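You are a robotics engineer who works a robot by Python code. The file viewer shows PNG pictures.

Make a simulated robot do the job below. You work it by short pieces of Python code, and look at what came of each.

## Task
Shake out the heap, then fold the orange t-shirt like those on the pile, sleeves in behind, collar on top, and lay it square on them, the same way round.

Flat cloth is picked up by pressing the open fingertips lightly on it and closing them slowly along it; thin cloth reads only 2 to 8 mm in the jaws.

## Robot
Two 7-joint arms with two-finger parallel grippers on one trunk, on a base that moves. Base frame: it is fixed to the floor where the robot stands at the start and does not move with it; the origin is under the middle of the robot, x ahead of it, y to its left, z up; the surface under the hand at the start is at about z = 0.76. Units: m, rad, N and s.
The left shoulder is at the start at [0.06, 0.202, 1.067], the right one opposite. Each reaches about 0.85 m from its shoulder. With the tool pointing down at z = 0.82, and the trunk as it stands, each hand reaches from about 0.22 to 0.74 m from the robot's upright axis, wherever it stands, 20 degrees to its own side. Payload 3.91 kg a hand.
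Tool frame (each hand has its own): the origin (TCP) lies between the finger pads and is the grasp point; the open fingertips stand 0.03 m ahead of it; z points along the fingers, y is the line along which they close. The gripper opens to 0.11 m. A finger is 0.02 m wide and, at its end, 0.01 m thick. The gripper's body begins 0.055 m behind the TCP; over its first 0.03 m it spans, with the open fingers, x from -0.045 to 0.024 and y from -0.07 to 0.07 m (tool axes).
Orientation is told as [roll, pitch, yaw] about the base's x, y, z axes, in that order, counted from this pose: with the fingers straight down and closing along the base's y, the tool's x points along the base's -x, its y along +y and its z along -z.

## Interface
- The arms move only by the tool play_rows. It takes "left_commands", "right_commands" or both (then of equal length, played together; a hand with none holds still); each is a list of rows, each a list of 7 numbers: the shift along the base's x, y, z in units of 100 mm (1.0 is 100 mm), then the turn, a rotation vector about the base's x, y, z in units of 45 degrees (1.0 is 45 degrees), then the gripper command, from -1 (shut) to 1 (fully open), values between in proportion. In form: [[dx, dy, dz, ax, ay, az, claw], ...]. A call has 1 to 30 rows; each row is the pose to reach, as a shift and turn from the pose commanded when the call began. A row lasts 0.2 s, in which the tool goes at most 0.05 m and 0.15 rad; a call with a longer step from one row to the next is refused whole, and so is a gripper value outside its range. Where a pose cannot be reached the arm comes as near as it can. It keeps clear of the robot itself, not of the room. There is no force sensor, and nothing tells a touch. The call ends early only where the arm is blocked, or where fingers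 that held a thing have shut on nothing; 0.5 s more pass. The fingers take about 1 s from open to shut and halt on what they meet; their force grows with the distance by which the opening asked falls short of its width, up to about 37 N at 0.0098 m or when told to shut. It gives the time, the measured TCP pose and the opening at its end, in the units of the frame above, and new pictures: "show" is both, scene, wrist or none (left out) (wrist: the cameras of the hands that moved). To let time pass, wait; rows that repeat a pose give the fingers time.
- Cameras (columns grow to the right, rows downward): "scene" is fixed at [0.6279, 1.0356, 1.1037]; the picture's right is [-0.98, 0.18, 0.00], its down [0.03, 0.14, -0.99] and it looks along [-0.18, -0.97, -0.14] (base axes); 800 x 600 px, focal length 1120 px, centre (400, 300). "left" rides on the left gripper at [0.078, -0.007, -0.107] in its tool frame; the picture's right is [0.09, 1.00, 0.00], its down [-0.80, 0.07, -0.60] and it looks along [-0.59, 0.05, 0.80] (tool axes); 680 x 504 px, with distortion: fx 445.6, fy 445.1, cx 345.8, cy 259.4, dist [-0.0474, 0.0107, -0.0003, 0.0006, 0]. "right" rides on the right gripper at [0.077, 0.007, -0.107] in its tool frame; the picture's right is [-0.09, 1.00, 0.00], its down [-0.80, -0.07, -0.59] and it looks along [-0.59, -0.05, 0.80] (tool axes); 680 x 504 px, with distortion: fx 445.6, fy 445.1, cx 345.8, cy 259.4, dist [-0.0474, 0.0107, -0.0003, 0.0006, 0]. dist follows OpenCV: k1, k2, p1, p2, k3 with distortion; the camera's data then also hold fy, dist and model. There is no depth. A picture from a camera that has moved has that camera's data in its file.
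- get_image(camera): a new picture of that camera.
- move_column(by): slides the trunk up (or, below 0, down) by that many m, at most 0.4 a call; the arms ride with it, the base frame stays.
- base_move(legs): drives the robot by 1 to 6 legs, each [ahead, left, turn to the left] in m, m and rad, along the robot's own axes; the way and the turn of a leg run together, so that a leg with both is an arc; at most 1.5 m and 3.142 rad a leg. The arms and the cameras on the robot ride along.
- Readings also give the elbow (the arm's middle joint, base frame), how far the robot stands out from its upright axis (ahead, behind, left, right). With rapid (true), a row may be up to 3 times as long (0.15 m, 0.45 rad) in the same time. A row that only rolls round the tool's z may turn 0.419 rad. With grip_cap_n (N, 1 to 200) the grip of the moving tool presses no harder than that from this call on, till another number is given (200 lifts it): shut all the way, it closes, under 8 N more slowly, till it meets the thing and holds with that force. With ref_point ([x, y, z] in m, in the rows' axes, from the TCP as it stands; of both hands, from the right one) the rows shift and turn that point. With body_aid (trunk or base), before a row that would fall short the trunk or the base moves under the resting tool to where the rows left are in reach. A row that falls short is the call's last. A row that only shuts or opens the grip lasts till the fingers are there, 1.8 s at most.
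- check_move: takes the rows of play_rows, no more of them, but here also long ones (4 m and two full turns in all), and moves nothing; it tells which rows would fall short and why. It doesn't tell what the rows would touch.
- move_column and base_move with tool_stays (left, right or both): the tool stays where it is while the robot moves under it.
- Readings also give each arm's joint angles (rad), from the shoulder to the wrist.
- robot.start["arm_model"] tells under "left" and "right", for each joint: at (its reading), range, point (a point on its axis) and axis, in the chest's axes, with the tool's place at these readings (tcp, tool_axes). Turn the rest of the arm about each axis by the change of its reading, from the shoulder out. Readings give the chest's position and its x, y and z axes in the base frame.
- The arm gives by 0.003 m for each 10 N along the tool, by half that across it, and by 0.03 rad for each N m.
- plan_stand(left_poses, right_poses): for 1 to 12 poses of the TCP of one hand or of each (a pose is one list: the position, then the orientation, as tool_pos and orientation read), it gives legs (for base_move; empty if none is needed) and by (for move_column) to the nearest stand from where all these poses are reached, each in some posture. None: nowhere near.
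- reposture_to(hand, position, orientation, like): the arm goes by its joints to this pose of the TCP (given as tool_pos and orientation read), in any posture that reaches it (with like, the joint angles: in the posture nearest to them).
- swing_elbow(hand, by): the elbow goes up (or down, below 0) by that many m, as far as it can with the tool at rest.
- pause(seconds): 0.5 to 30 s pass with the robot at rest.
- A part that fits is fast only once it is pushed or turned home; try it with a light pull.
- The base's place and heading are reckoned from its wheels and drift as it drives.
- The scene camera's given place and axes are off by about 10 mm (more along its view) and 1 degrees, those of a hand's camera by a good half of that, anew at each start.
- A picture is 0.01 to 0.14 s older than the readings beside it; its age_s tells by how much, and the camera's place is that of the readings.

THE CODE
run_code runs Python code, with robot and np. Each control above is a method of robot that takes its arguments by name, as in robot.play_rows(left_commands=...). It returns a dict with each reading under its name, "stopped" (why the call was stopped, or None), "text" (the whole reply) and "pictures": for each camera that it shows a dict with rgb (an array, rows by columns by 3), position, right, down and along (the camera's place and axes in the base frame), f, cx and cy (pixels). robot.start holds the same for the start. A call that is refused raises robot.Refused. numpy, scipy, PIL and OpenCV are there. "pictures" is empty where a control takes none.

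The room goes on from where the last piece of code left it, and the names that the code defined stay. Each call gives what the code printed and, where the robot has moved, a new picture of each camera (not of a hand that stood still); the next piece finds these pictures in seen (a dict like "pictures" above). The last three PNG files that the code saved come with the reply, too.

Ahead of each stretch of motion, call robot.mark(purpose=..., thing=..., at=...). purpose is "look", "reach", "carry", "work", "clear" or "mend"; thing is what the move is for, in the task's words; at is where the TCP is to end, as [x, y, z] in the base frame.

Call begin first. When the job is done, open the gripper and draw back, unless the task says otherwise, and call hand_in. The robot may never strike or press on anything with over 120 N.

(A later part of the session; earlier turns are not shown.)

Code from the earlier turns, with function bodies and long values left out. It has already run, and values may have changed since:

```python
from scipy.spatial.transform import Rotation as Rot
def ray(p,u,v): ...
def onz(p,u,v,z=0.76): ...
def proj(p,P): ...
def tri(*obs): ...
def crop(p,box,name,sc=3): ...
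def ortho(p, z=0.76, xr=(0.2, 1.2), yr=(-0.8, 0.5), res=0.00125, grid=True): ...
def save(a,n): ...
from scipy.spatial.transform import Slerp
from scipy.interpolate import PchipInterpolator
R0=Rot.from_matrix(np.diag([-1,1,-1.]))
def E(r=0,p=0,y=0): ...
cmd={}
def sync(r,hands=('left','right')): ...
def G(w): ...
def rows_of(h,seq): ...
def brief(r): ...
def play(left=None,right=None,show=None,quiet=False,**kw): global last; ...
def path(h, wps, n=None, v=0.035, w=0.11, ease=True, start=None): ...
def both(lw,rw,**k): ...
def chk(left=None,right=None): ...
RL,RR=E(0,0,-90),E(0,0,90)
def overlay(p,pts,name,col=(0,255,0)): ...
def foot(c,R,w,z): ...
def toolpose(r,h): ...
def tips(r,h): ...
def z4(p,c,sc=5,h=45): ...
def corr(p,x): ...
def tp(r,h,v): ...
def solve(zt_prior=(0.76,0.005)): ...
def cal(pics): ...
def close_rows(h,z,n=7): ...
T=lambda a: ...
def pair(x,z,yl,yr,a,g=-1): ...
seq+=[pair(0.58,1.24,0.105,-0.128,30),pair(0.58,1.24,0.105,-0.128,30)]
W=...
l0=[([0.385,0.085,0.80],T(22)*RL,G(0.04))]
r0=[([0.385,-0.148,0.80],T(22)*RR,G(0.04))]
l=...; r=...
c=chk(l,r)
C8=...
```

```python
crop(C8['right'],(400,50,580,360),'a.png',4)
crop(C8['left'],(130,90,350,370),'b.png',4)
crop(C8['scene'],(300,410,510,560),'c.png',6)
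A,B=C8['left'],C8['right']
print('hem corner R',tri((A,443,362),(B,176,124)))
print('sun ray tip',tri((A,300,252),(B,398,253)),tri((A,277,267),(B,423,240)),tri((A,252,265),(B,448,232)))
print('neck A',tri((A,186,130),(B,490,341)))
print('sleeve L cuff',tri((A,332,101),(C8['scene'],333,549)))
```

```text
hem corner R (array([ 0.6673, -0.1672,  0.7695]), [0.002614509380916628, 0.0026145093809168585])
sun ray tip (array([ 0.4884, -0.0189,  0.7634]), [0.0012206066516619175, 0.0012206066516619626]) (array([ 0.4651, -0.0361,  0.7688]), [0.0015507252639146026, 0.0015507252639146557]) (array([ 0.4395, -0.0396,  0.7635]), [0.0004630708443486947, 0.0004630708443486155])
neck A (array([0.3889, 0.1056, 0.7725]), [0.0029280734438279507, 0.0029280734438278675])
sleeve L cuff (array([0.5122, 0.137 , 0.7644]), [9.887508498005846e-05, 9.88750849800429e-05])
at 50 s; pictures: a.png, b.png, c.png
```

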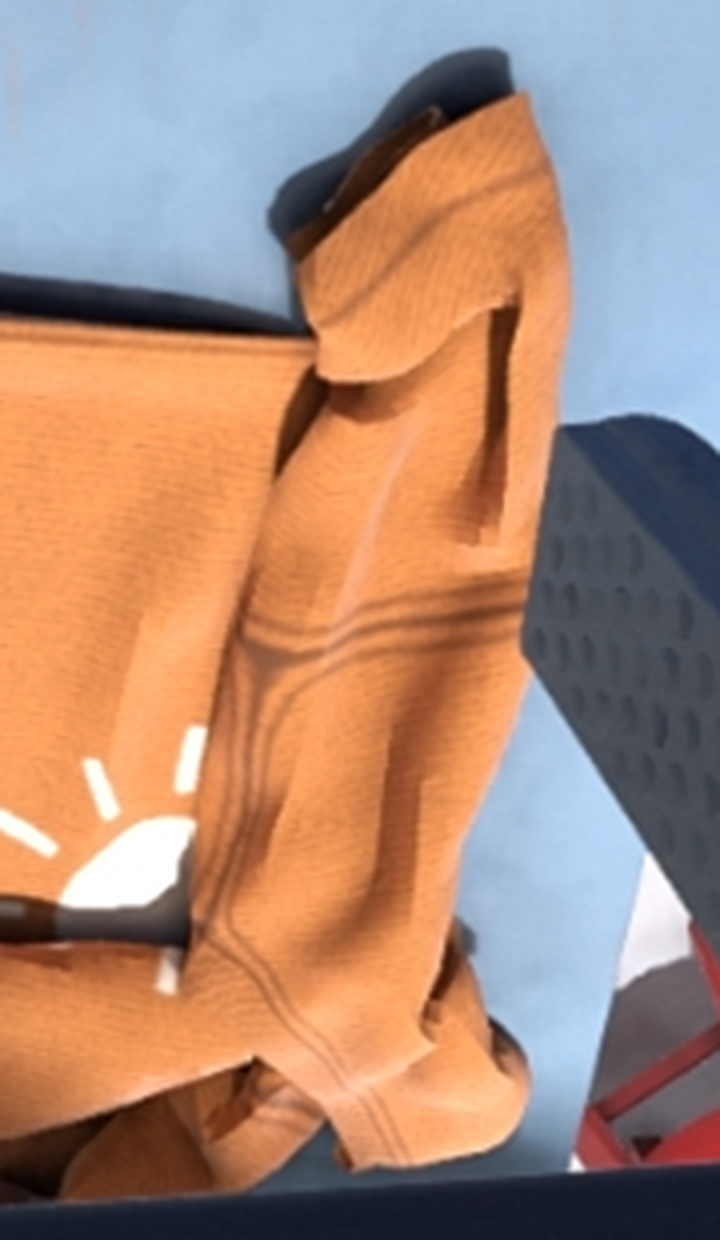

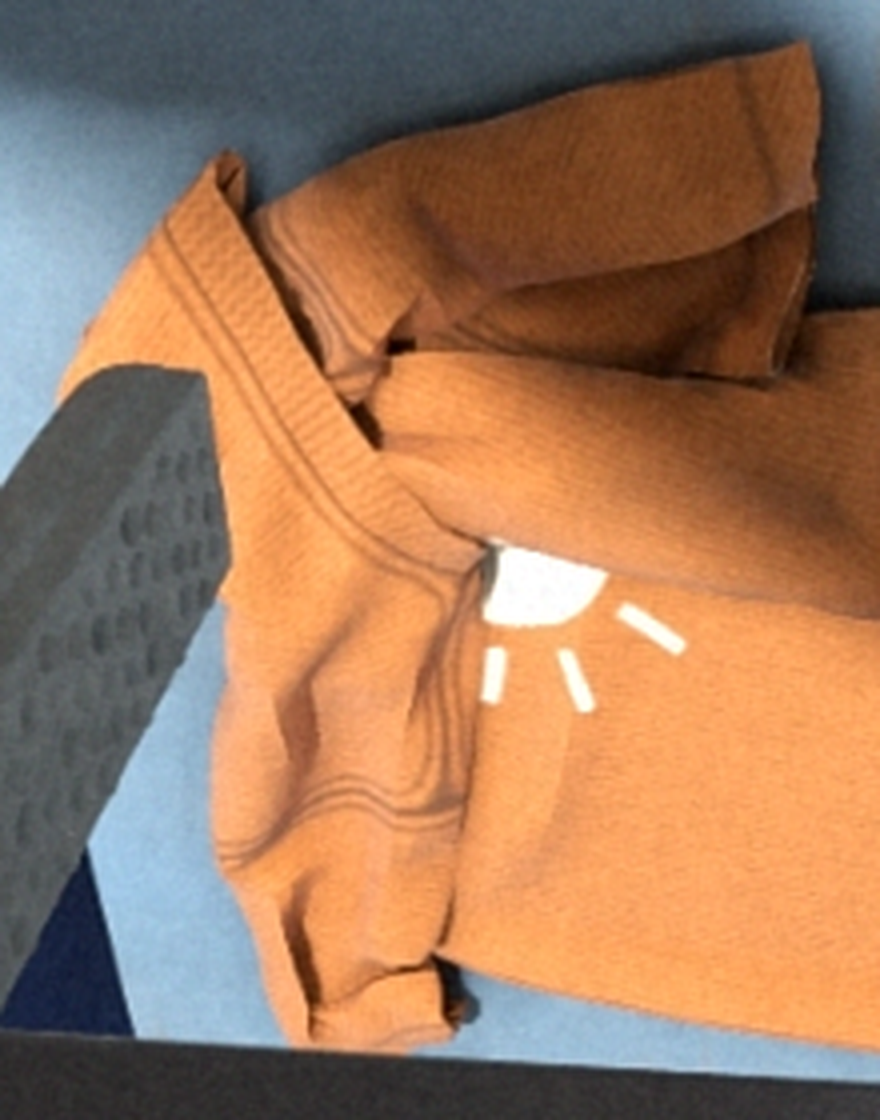

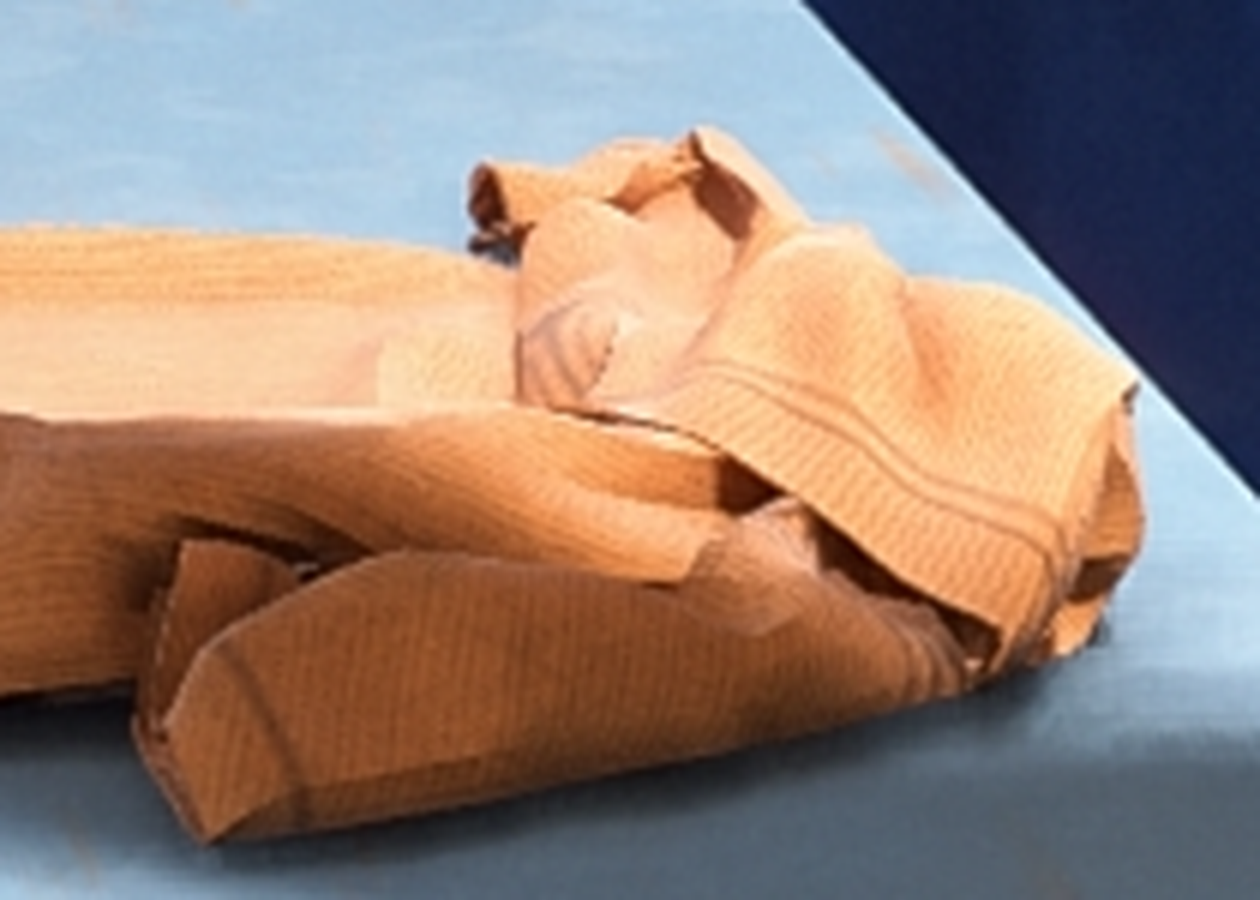

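```python
crop(C8['right'],(160,90,330,370),'a.png',4)
crop(C8['left'],(400,170,560,380),'b.png',4)
crop(C8['scene'],(95,435,255,545),'c.png',7)
Sc=C8['scene']
print(tri((B,205,351),(Sc,109,487)),tri((B,205,351),(Sc,132,530)),tri((B,176,124),(Sc,158,450),(A,443,362)))
```

```text
(array([0.6974, 0.0624, 0.8042]), [0.0022825785272655545, 0.0022825785272654743]) (array([0.6927, 0.0836, 0.7788]), [0.01432980296070767, 0.014329802960707573]) (array([ 0.666 , -0.167 ,  0.7716]), [0.0024252742286528014, 0.0016396288531695343, 0.0033985025660896247])
at 50 s; pictures: a.png, b.png, c.png
```

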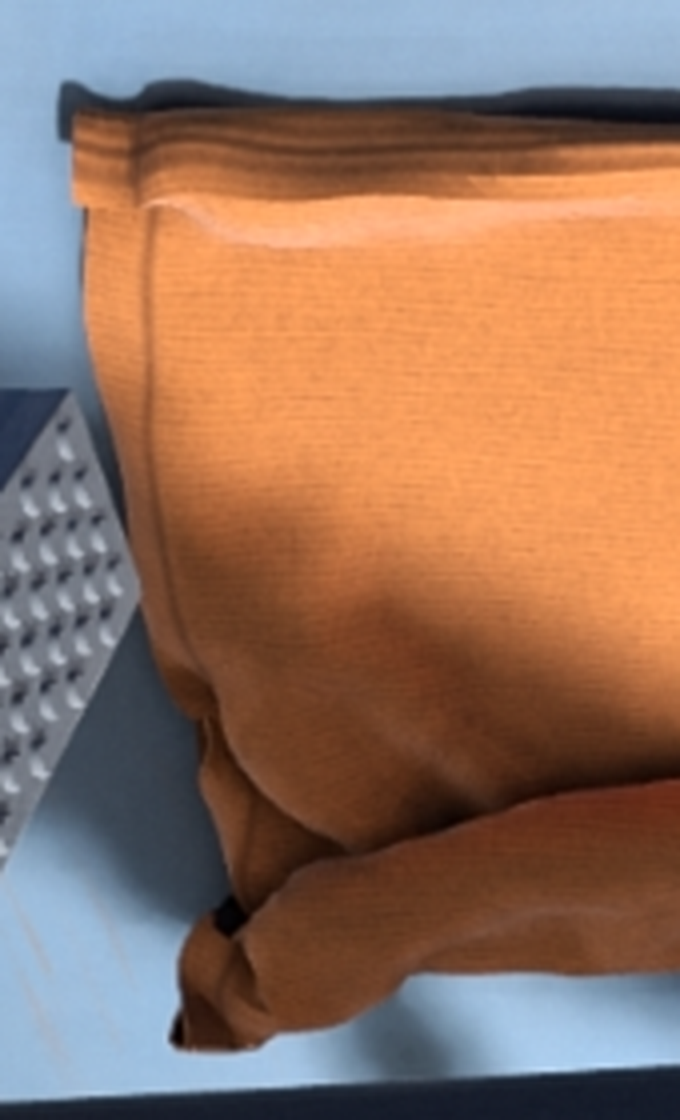

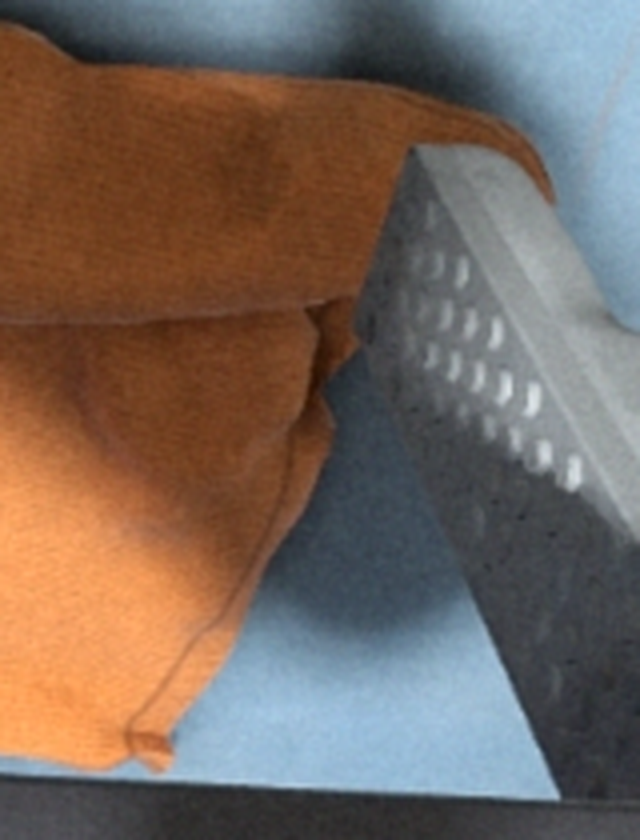

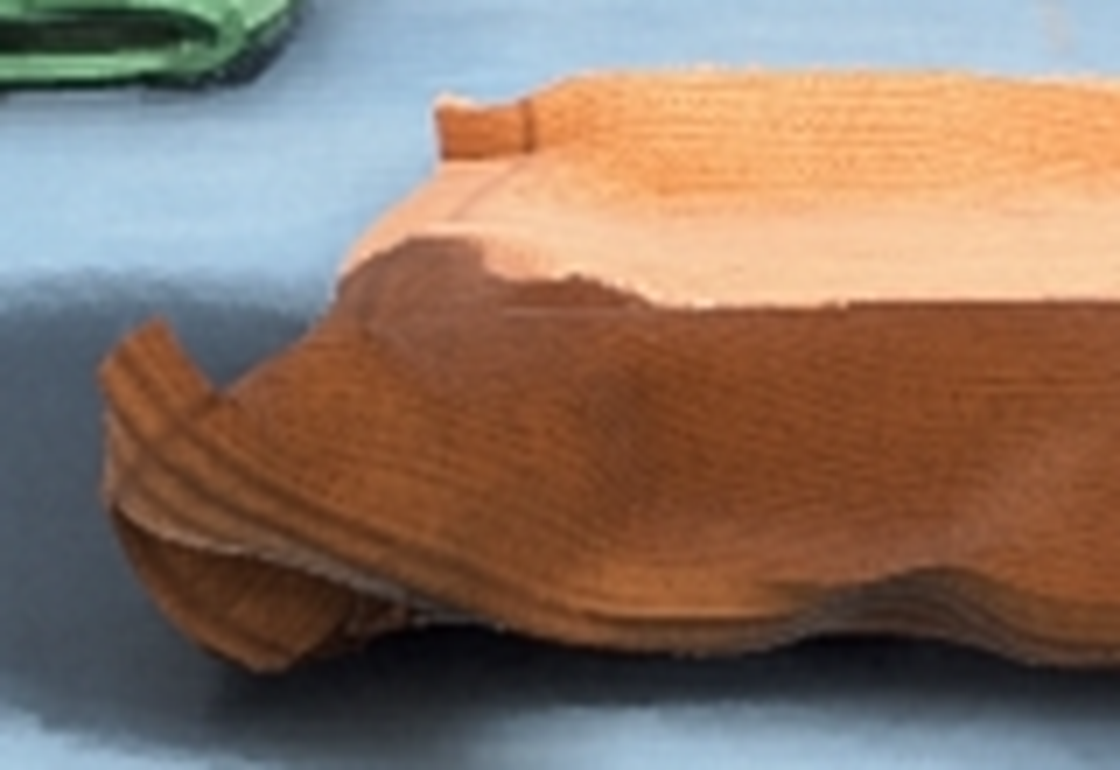

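```python
def O(yaw,fw=0,side=0): # fw: fingers lean ahead; side: fingers lean to the left
    return E(side,0,0)*E(0,-fw,0)*E(0,0,yaw)
Lw=[([0.48,0.23,1.02],RL,G(.06)),([0.48,0.23,1.02],RL,G(.06)),([0.48,0.23,1.02],RL,G(.06)),([0.55,0.15,1.0],O(-90,5,-10),G(.05)),([0.655,-0.14,0.86],O(-90,8,-30),G(.05)),([0.65,-0.139,0.79],O(-90,8,-30),G(.05)),
    ([0.64,-0.08,0.98],O(-45,15,-10),-1),([0.60,0.07,1.15],O(30,15,0),-1),([0.52,0.135,1.25],O(90,15),-1),([0.31,0.135,1.22],O(90,0),-1),([0.32,0.135,1.08],O(90,0),-1),([0.76,0.135,0.80],O(90,25),-1)]
Rw=[([0.6,-0.08,0.95],O(0,10),G(.06)),([0.68,0.06,0.86],O(-90,18),G(.06)),([0.68,0.06,0.805],O(-90,18),G(.06)),([0.56,-0.05,0.9],O(-45,8),-1),([0.46,-0.17,0.87],O(0),-1),([0.46,-0.17,0.87],O(0),-1),
    ([0.46,-0.22,0.98],O(30),-1),([0.48,-0.16,1.15],O(60,10),-1),([0.52,-0.135,1.25],O(90,15),-1),([0.31,-0.135,1.22],O(90,0),-1),([0.32,-0.135,1.08],O(90,0),-1),([0.76,-0.135,0.80],O(90,25),-1)]
for a,b in((0,9),):
    try: chk(Lw[a:b],Rw[a:b])
    except Exception as e: print(e)
try: chk(Lw[8:],Rw[8:])
except Exception as e: print(e)
print('side folds')
chk([([0.74,0.13,0.79],O(0,22),0),([0.74,0.02,0.80],O(0,22),0)],[([0.47,0.20,0.79],O(0),0),([0.47,-0.06,0.80],O(0),0)])
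chk([([0.47,-0.21,0.79],O(0),0),([0.47,0.05,0.80],O(0),0)],[([0.74,-0.14,0.79],O(0,22),0),([0.74,-0.03,0.80],O(0,22),0)])
print('length fold')
chk([([0.40,0.065,0.79],O(-90),0),([0.74,0.065,0.81],O(-90,20),0)],[([0.40,-0.065,0.79],O(90),0),([0.74,-0.065,0.81],O(90,20),0)])
```

```text
every row is in reach
every row is in reach
side folds
left hand would fall short: row 1 (row 1: the arm would meet the other arm; short by 0.011 m and 0.052 rad; another posture of the arm reaches the last pose; with body_aid the robot looks for a place from which the rows are in reach)
every row is in reach
length fold
every row is in reach
at 50 s; pictures: scene
```

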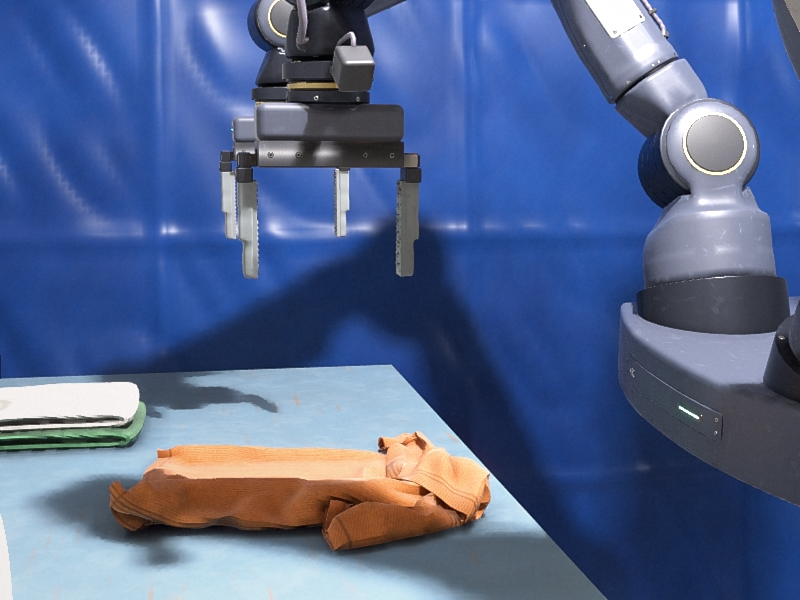

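```python
def tcp_of(tip,R): return np.array(tip,float)-(R*R0).as_matrix()[:,2]*0.03
def tip_of(r,h): return tp(r,h,[0,0,0.03])
Rc=O(-90,18)
l,r=both([([0.47,0.25,1.02],RL,G(.05))],[([0.6,-0.08,0.96],O(0,10),G(.08)),(tcp_of([0.675,0.063,0.835],Rc),Rc,G(.06))],w=0.135)
print(len(l)); c=chk(l,r)
if 'every row' in c['text']:
    robot.mark(purpose="reach",thing="orange t-shirt: left hem corner",at=list(tcp_of([0.685,0.063,0.776],Rc)))
    r9=play(l,r,show='both'); C9=cal(r9['pictures'])
```

```text
29
every row is in reach
t 56.1 stopped: None
  left [0.4687, 0.2492, 1.0193] [  0.1  -0.5 -90. ] gap 0.0498 q [0.045, 0.438, 0.339, 1.7, -0.579, 1.196, -1.038] elb [0.203, 0.313, 1.352]
  right [0.6664, 0.0642, 0.863] [ 17.9  -0.5 -90. ] gap 0.0589 q [-0.59, 1.295, -0.572, 1.016, 0.232, 0.71, 1.826] elb [0.33, -0.063, 1.215]
  chest [0.0115, 0.0692, 1.0743] base [0.0007, 0.0008, 0.001]
at 56 s; pictures: scene, right, left
```

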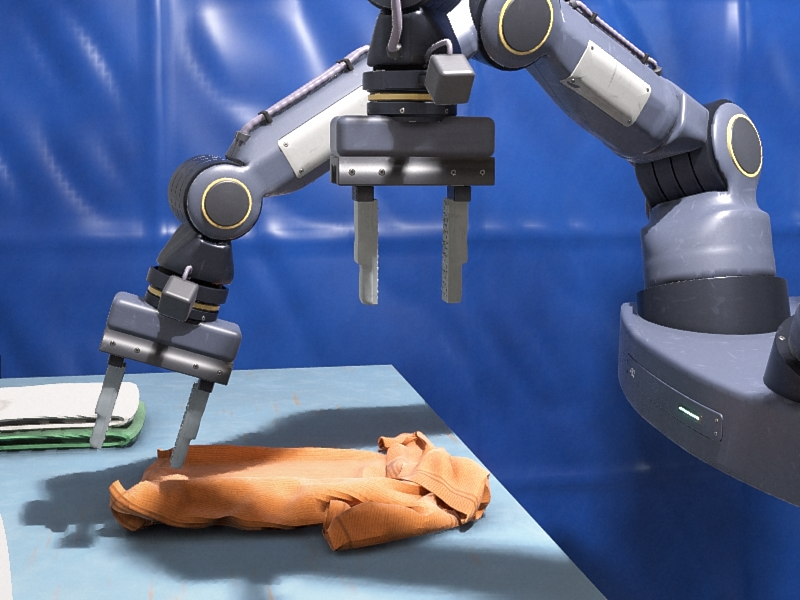

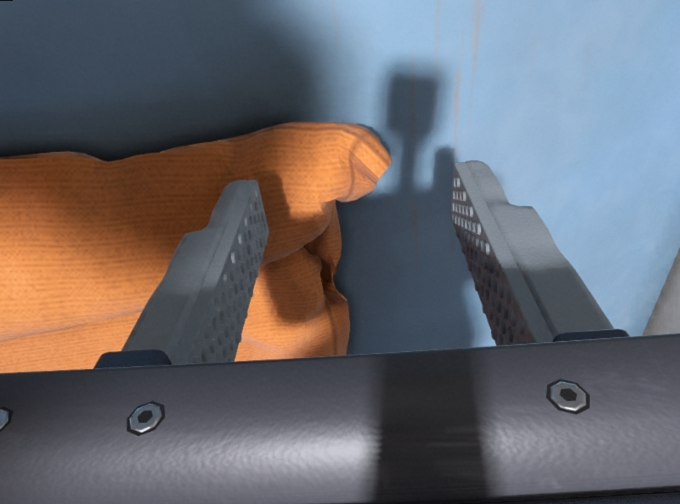

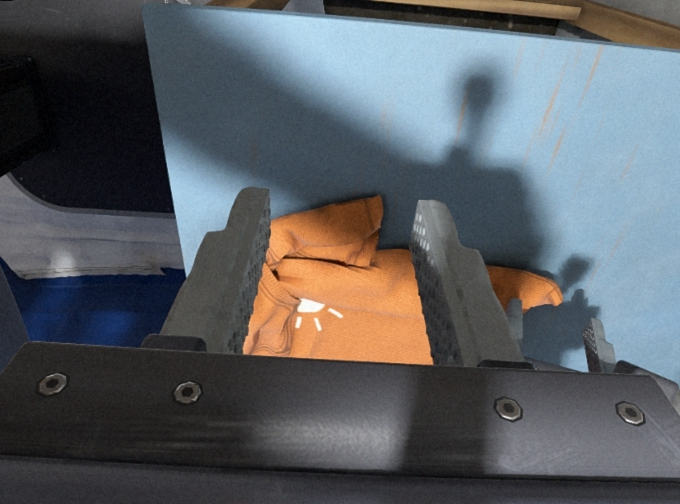

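```python
print(tri((C9['right'],391,162),(C9['scene'],109,487),(C9['left'],563,296)))
print(onz(C9['right'],330,122,0.78),onz(C9['right'],260,130,0.77))
pt=tcp_of([0.685,0.064,0.776],Rc)
robot.mark(purpose="reach",thing="orange t-shirt: left hem corner",at=list(pt))
play(right=path('right',[(pt,)],v=0.02),quiet=True)
def pinch(d,n=6,show='both',dz=0.0):
    # close slowly while creeping by a hair, so that the rows flow
    seqs={}
    for h,z in d.items():
        c=cmd[h]; s=[]
        for i in range(n):
            f=(i+1)/n; p=c['p'].copy(); p[2]+=z*f
            s.append((p,c['R'],c['g']+(-1-c['g'])*f))
        seqs[h]=s
    return play(**seqs,show=show)
r10=pinch({'right':0.001},n=3)
```

```text
(array([0.6996, 0.0612, 0.8036]), [0.0026574756249736296, 0.0012286247656369128, 0.0036318365798915253])
[0.6837 0.0698 0.78  ] [0.6562 0.0686 0.77  ]
t 64.5 stopped: None
  left [0.4688, 0.2492, 1.0192] [  0.1  -0.5 -90. ] gap 0.0498 q [0.045, 0.438, 0.339, 1.7, -0.579, 1.196, -1.038] elb [0.203, 0.313, 1.352]
  right [0.6749, 0.0631, 0.8044] [ 17.8  -0.4 -89.7] gap 0.0042 q [-0.529, 1.424, -0.552, 0.925, 0.239, 0.66, 1.826] elb [0.349, -0.059, 1.171]
  chest [0.0115, 0.0692, 1.0743] base [0.0007, 0.0008, 0.001]
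at 65 s; pictures: scene, right
```

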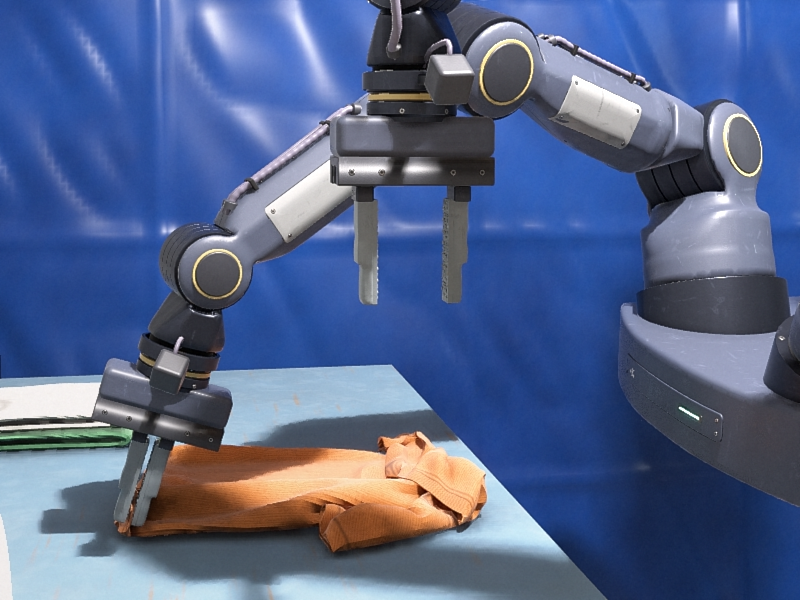

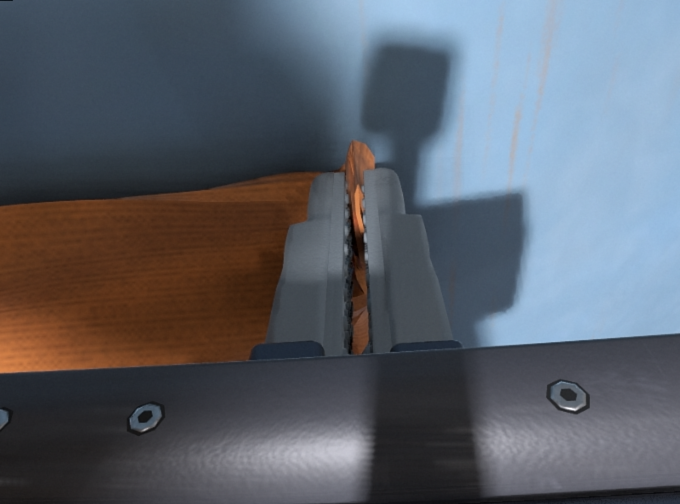

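```python
Rd=O(-90,8,-28)
n=24
r=path('right',[([0.63,0.01,0.885],O(-65,12),-1),([0.53,-0.10,0.90],O(-30,5),-1),([0.46,-0.17,0.88],O(0),-1)],n=18)
l=path('left',[([0.52,0.20,1.02],O(-90,3,-5),G(.05)),([0.60,0.07,0.98],O(-90,6,-18),G(.05)),(tcp_of([0.65,-0.13,0.84],Rd),Rd,G(.05))],n=18)
l=[(cmd['left']['p'],cmd['left']['R'],G(.05))]*5+l; r=r+[r[-1]]*5
c=chk(l,r)
if 'every row' in c['text']:
    robot.mark(purpose="reach",thing="orange t-shirt: other hem corner, to turn the shirt over",at=list(tcp_of([0.65,-0.155,0.76],Rd)))
    r11=play(l,r,show='both'); C11=cal(r11['pictures'])
```

```text
every row is in reach
t 70.3 stopped: None
  left [0.6444, -0.1172, 0.866] [  8.3 -28.2 -90.2] gap 0.0498 q [-0.337, 1.485, 0.363, 0.649, -0.445, 0.881, -0.972] elb [0.378, 0.107, 1.132]
  right [0.4594, -0.1713, 0.8784] [-0.2  0.2 -0.1] gap 0.0038 q [-0.096, 0.681, -0.244, 1.855, -0.241, 0.599, 0.105] elb [0.272, -0.272, 1.32]
  chest [0.0115, 0.0677, 1.0743] base [0.0007, 0.0008, 0.001]
at 70 s; pictures: scene, right, left
```

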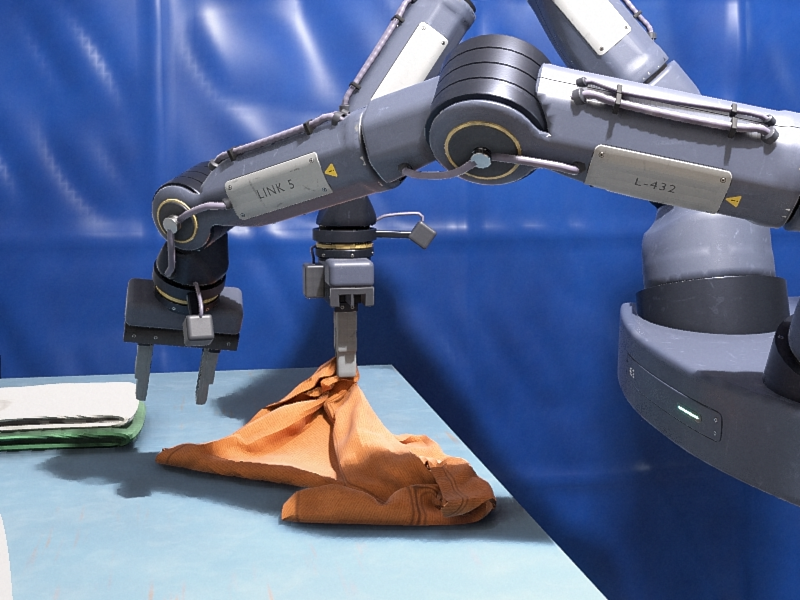

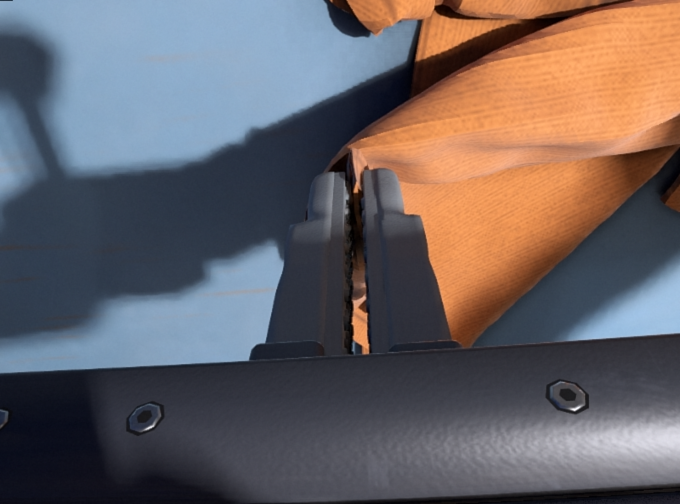

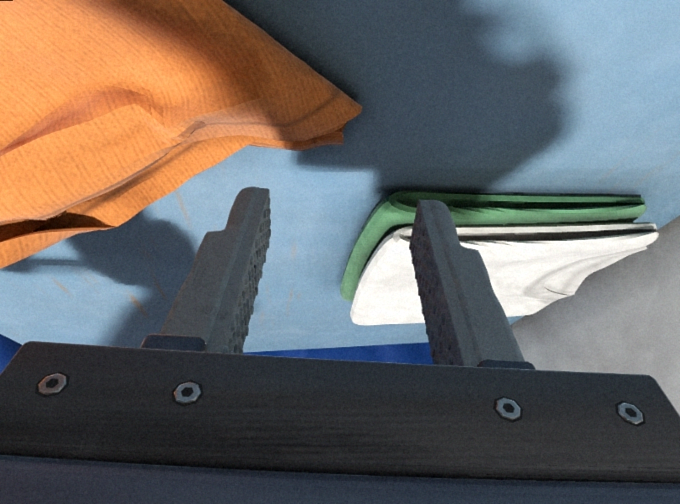

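```python
crop(C11['left'],(120,0,400,200),'a.png',5)
crop(C11['scene'],(140,340,400,530),'b.png',5)
A=C11['left']
for uv in [(361,110),(343,142),(343,128),(300,148),(250,145),(200,128),(300,118),(260,118),(230,0)]: print(uv,onz(A,*uv,0.766),onz(A,*uv,0.78))
print(tri((A,361,110),(C11['scene'],157,461)),tri((A,343,142),(C11['scene'],162,449)))
```

```text
(361, 110) [ 0.6671 -0.1553  0.766 ] [ 0.6631 -0.1407  0.78  ]
(343, 142) [ 0.6617 -0.1787  0.766 ] [ 0.6582 -0.162   0.78  ]
(343, 128) [ 0.6602 -0.1681  0.766 ] [ 0.6569 -0.1524  0.78  ]
(300, 148) [ 0.6397 -0.1843  0.766 ] [ 0.6382 -0.1671  0.78  ]
(250, 145) [ 0.614  -0.1827  0.766 ] [ 0.6149 -0.1656  0.78  ]
(200, 128) [ 0.5909 -0.1707  0.766 ] [ 0.5939 -0.1547  0.78  ]
(300, 118) [ 0.6385 -0.162   0.766 ] [ 0.6371 -0.1468  0.78  ]
(260, 118) [ 0.6196 -0.1628  0.766 ] [ 0.62   -0.1476  0.78  ]
(230, 0) [ 0.6106 -0.1034  0.766 ] [ 0.6118 -0.0936  0.78  ]
(array([ 0.6668, -0.1572,  0.7637]), [0.000993986326438371, 0.0009939863264382624]) (array([ 0.6604, -0.1711,  0.7725]), [0.0002929429696401423, 0.00029294296964016165])
at 70 s; pictures: a.png, b.png
```

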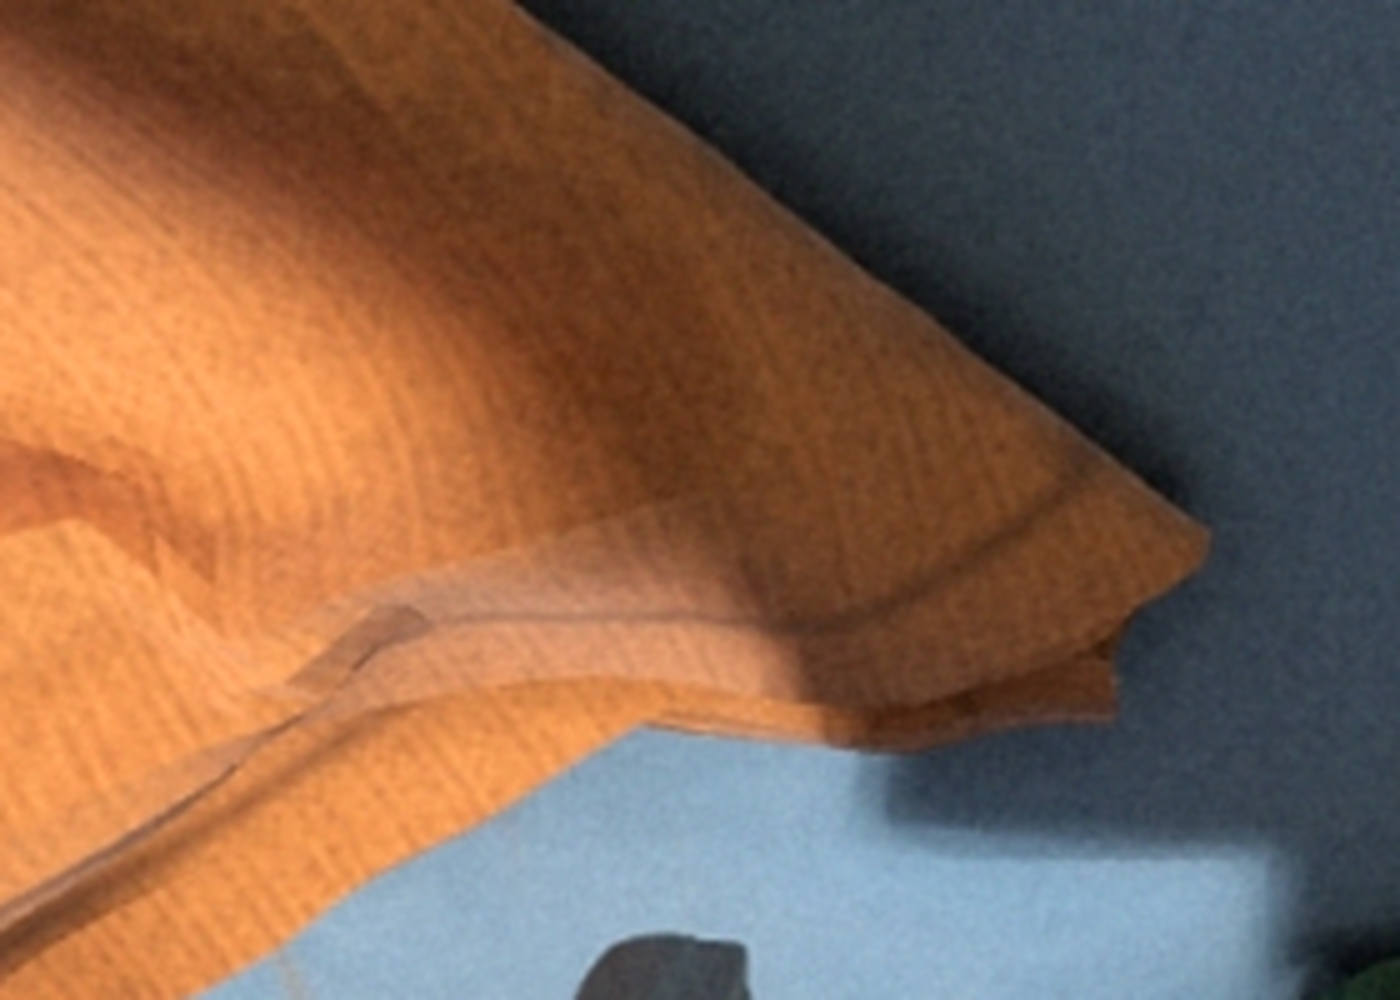

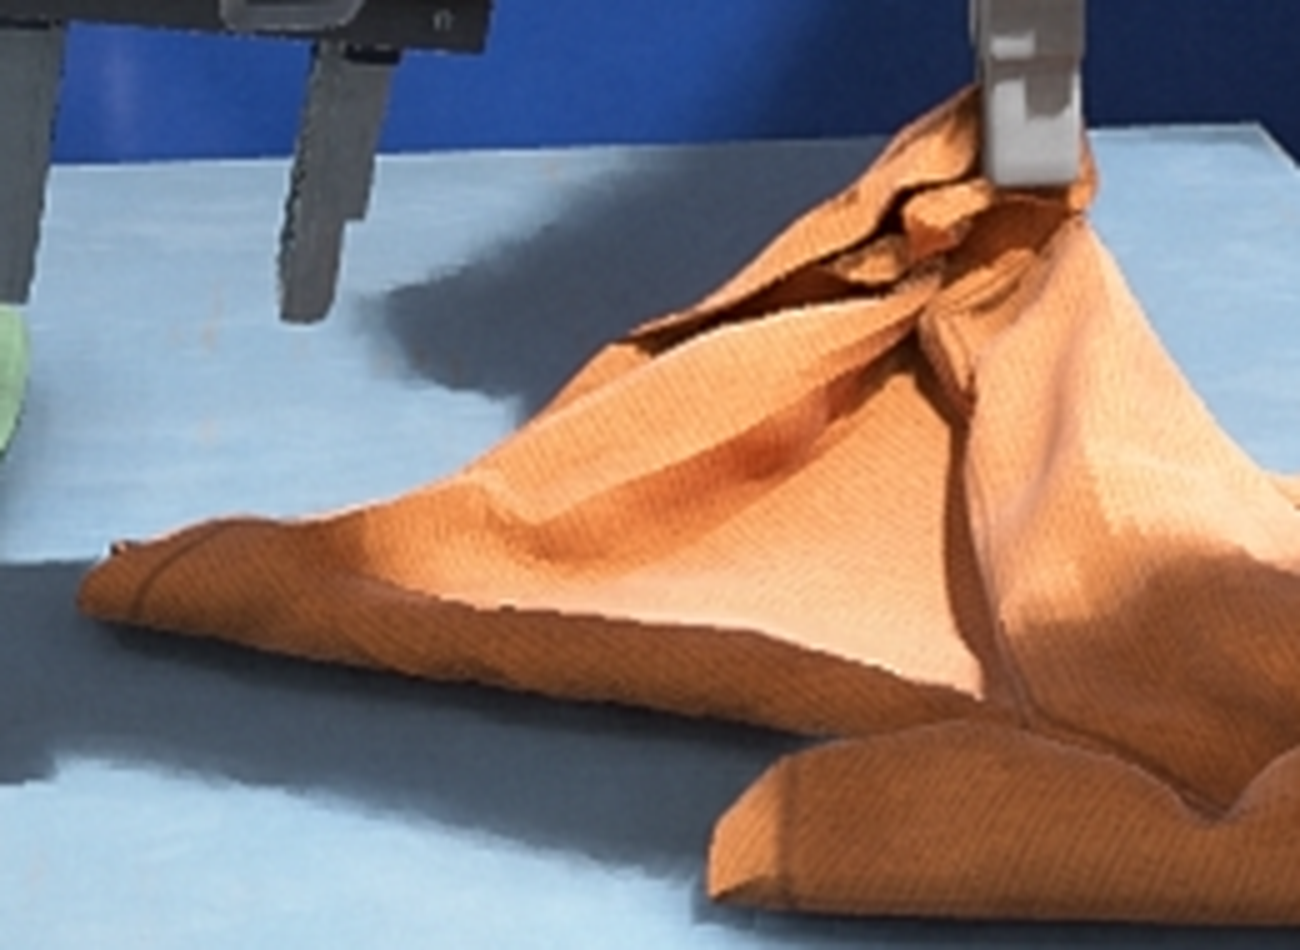

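```python
def OY(yaw,lean=0,roll=0): # lean: fingers lean along the hand's own forward (away from its camera); tips stay level
    return E(0,0,yaw)*E(0,-lean,0)*E(roll,0,0)
def low_tcp(xy,R,w,z):
    M=(R*R0).as_matrix()
    lo=min((M@np.array([a,s*b,0]))[2] for a in(-.01,.01) for s in(-1,1) for b in(w/2,w/2+.008))
    return tcp_of([xy[0],xy[1],z-lo],R)
Rd=OY(-50,27)
pt=low_tcp([0.648,-0.161],Rd,0.05,0.7605)
l=path('left',[(pt+[-0.004,0.004,0.035],Rd,G(.05)),(pt,)],v=0.018)
c=chk(l,[(cmd['right']['p'],cmd['right']['R'],-1)]*len(l))
if 'every row' in c['text']:
    robot.mark(purpose="reach",thing="orange t-shirt: other hem corner",at=list(pt))
    r12=play(l,show='both'); print(pt)
```

```text
every row is in reach
t 72.8 stopped: None
  left [0.6403, -0.1517, 0.793] [ -0.1 -27.6 -49.8] gap 0.0498 q [-0.492, 1.635, 0.059, 0.597, -0.37, 0.674, -0.192] elb [0.357, 0.044, 1.101]
  right [0.459, -0.1714, 0.8788] [-0.2  0.2 -0.1] gap 0.0038 q [-0.098, 0.681, -0.244, 1.857, -0.241, 0.599, 0.106] elb [0.272, -0.272, 1.321]
  chest [0.0112, 0.0674, 1.0744] base [0.0007, 0.0008, 0.001]
[ 0.6392 -0.1506  0.7918]
at 73 s; pictures: scene, left
```

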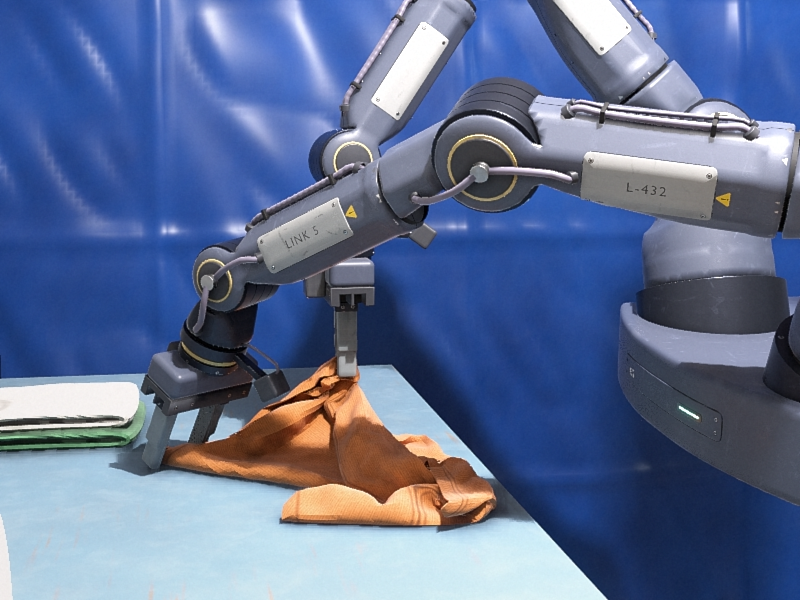

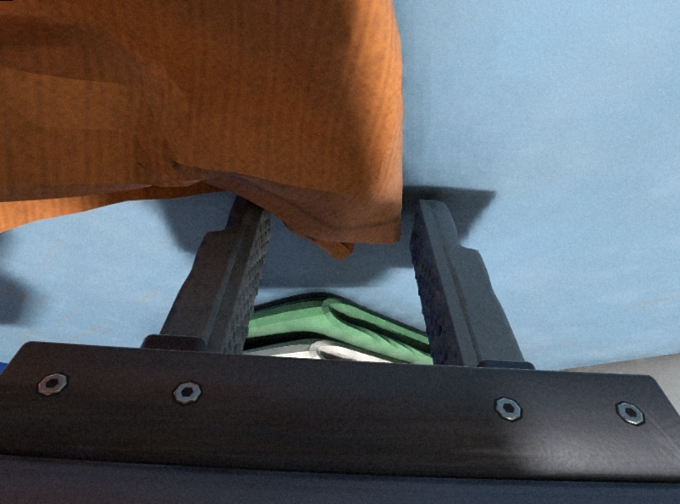

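```python
def pinch2(d,n=7,show='both'):
    # d: hand -> small shift made during the closing
    seqs={}
    for h,dv in d.items():
        c=cmd[h]
        seqs[h]=[(c['p']+np.array(dv)*(i+1)/n,c['R'],c['g']+(-1-c['g'])*(i+1)/n) for i in range(n)]
        seqs[h].append(seqs[h][-1])
    return play(**seqs,show=show)
r13=pinch2({'left':[-0.004,0.003,0.0003]},n=4)
```

```text
t 74.5 stopped: None
  left [0.6351, -0.1489, 0.7929] [ -0.1 -27.7 -49.7] gap 0.0042 q [-0.496, 1.609, 0.047, 0.658, -0.37, 0.639, -0.175] elb [0.357, 0.046, 1.11]
  right [0.4595, -0.1707, 0.879] [-0.2  0.2 -0.1] gap 0.0038 q [-0.099, 0.681, -0.244, 1.854, -0.241, 0.6, 0.106] elb [0.272, -0.271, 1.32]
  chest [0.0111, 0.0675, 1.0744] base [0.0007, 0.0008, 0.001]
at 74 s; pictures: scene, left
```

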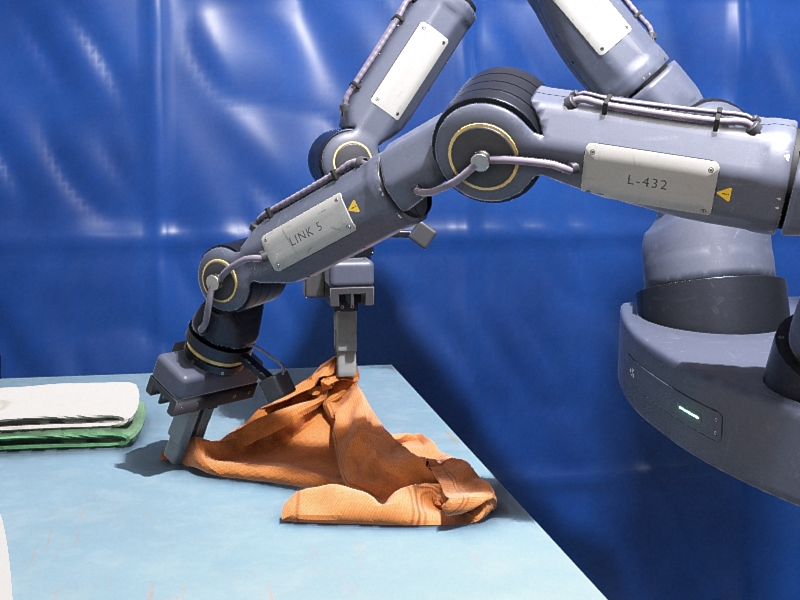

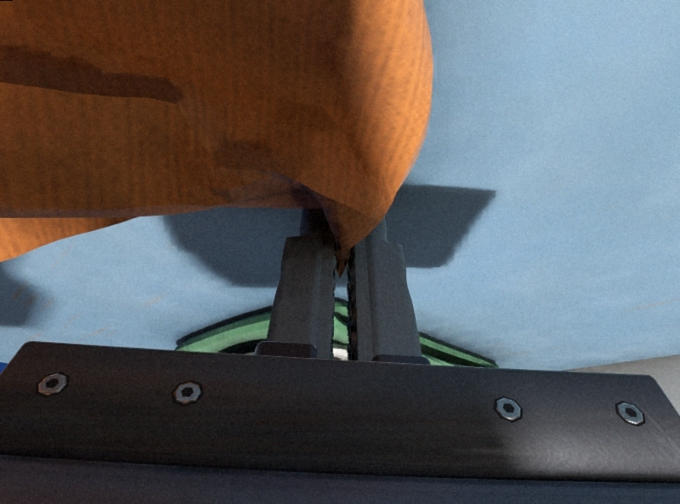

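```python
def TW(tip,R,g=-1): return (tcp_of(tip,R),R,g)
Lw=[TW([0.655,-0.12,0.86],OY(-35,22)),TW([0.64,-0.01,1.02],O(10,20)),TW([0.59,0.07,1.14],O(55,20)),TW([0.56,0.11,1.19],O(90,20))]
Rw=[TW([0.46,-0.17,0.89],O(10,0)),TW([0.48,-0.145,1.02],O(35,6)),TW([0.52,-0.125,1.14],O(65,14)),TW([0.56,-0.11,1.19],O(90,20))]
def both2(lw,rw,v=0.035,w=0.12,ease=True):
    # both hands pass their waypoints together
    D=[]
    for h,ws in(('left',lw),('right',rw)):
        P=[cmd[h]['p']]+[np.array(x[0]) for x in ws];Q=[cmd[h]['R']]+[x[1] for x in ws];Gs=[cmd[h]['g']]+[x[2] for x in ws]
        D.append((P,Q,Gs))
    d=[max(max(np.linalg.norm(P[i+1]-P[i])/v,(Q[i+1]*Q[i].inv()).magnitude()/w,0.3) for P,Q,_ in D) for i in range(len(lw))]
    Tt=np.r_[0,np.cumsum(d)]; N=max(2,int(np.ceil(Tt[-1]*1.1)))
    while True:
        s=np.arange(1,N+1)/N
        if ease: s=s-0.3*np.sin(2*np.pi*s)/(2*np.pi)
        t=np.clip(s*Tt[-1],0,Tt[-1]); outs=[];ok=True
        for P,Q,Gs in D:
            fp=PchipInterpolator(Tt,np.array(P)); fr=Slerp(Tt,Rot.concatenate(Q))
            o=[(fp(x),fr(x),float(np.interp(x,Tt,Gs))) for x in t]; outs.append(o)
            pp=[P[0]]+[a[0] for a in o]; qq=[Q[0]]+[a[1] for a in o]
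            ok&=max(np.linalg.norm(pp[i+1]-pp[i]) for i in range(N))<0.049 and max((qq[i+1]*qq[i].inv()).magnitude() for i in range(N))<0.148
        if ok: return outs
        N+=1
def tipd(l,r): return np.round([np.linalg.norm((a[0]+(a[1]*R0).as_matrix()[:,2]*.03)-(b[0]+(b[1]*R0).as_matrix()[:,2]*.03)) for a,b in zip(l,r)],3)
l,r=both2(Lw,Rw); print(len(l),tipd(l,r))
c=chk(l[:30],r[:30])
if 'every row' in c['text']:
    robot.mark(purpose="work",thing="orange t-shirt: lift by the hem and turn it round",at=list(l[-1][0]))
    r14=play(l,r,show='both')
```

```text
24 [0.201 0.201 0.202 0.203 0.204 0.206 0.206 0.207 0.208 0.208 0.209 0.209
 0.208 0.207 0.206 0.206 0.207 0.209 0.211 0.213 0.214 0.216 0.218 0.22 ]
every row is in reach
t 80.3 stopped: None
  left [0.5485, 0.1093, 1.2181] [-20.3  -0.2  89.9] gap 0.0042 q [-0.948, 0.637, -0.621, 1.07, -0.169, 1.361, 1.972] elb [0.1769, 0.141, 1.378]
  right [0.549, -0.1119, 1.2174] [-19.8   0.3  90. ] gap 0.0034 q [-0.234, 0.33, 0.058, 1.278, -0.403, 1.278, -1.271] elb [0.167, -0.287, 1.376]
  chest [0.0109, 0.0678, 1.0743] base [0.0007, 0.0008, 0.001]
at 80 s; pictures: scene, right, left
```

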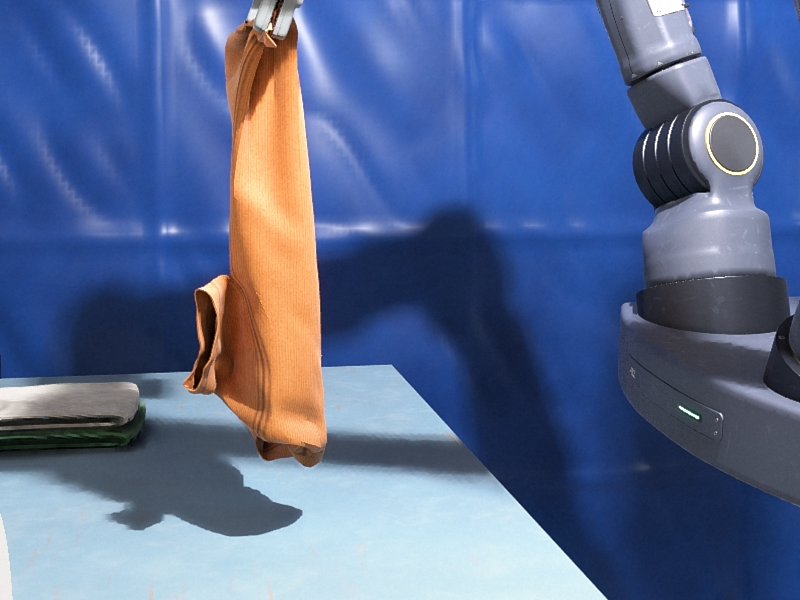

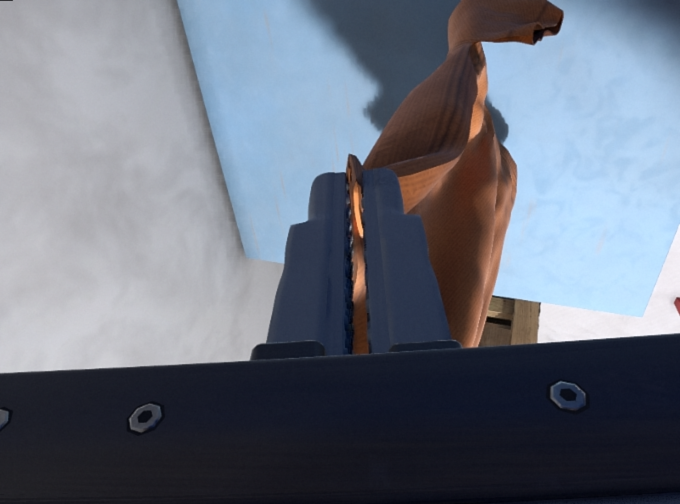

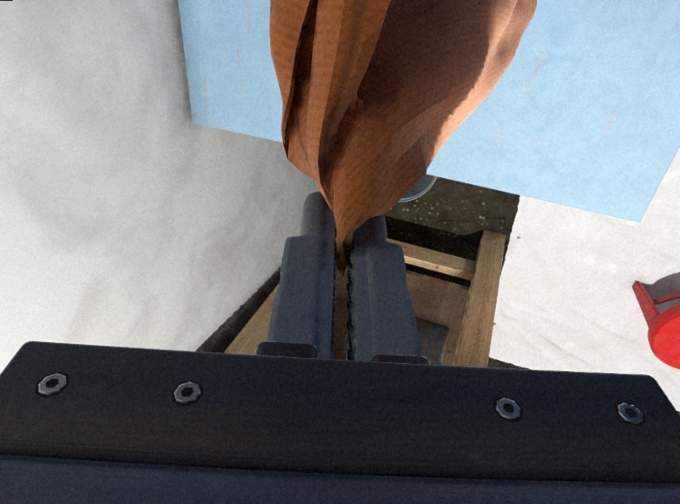

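```python
l,r=both2([TW([0.56,0.125,1.195],O(90,20))],[TW([0.56,-0.125,1.195],O(90,20))],v=0.008)
robot.mark(purpose="work",thing="orange t-shirt: draw the hem taut",at=list(l[-1][0]))
r15=play(l,r,show='both')
```

```text
t 81.6 stopped: None
  left [0.5495, 0.1235, 1.2228] [-20.    0.1  90. ] gap 0.0042 q [-0.93, 0.618, -0.623, 1.066, -0.169, 1.374, 1.946] elb [0.177, 0.149, 1.379]
  right [0.5486, -0.1259, 1.2222] [-19.5   0.3  90.4] gap 0.0034 q [-0.208, 0.321, 0.056, 1.262, -0.387, 1.293, -1.316] elb [0.164, -0.291, 1.375]
  chest [0.0109, 0.0679, 1.0743] base [0.0007, 0.0008, 0.001]
at 82 s; pictures: scene, right, left
```

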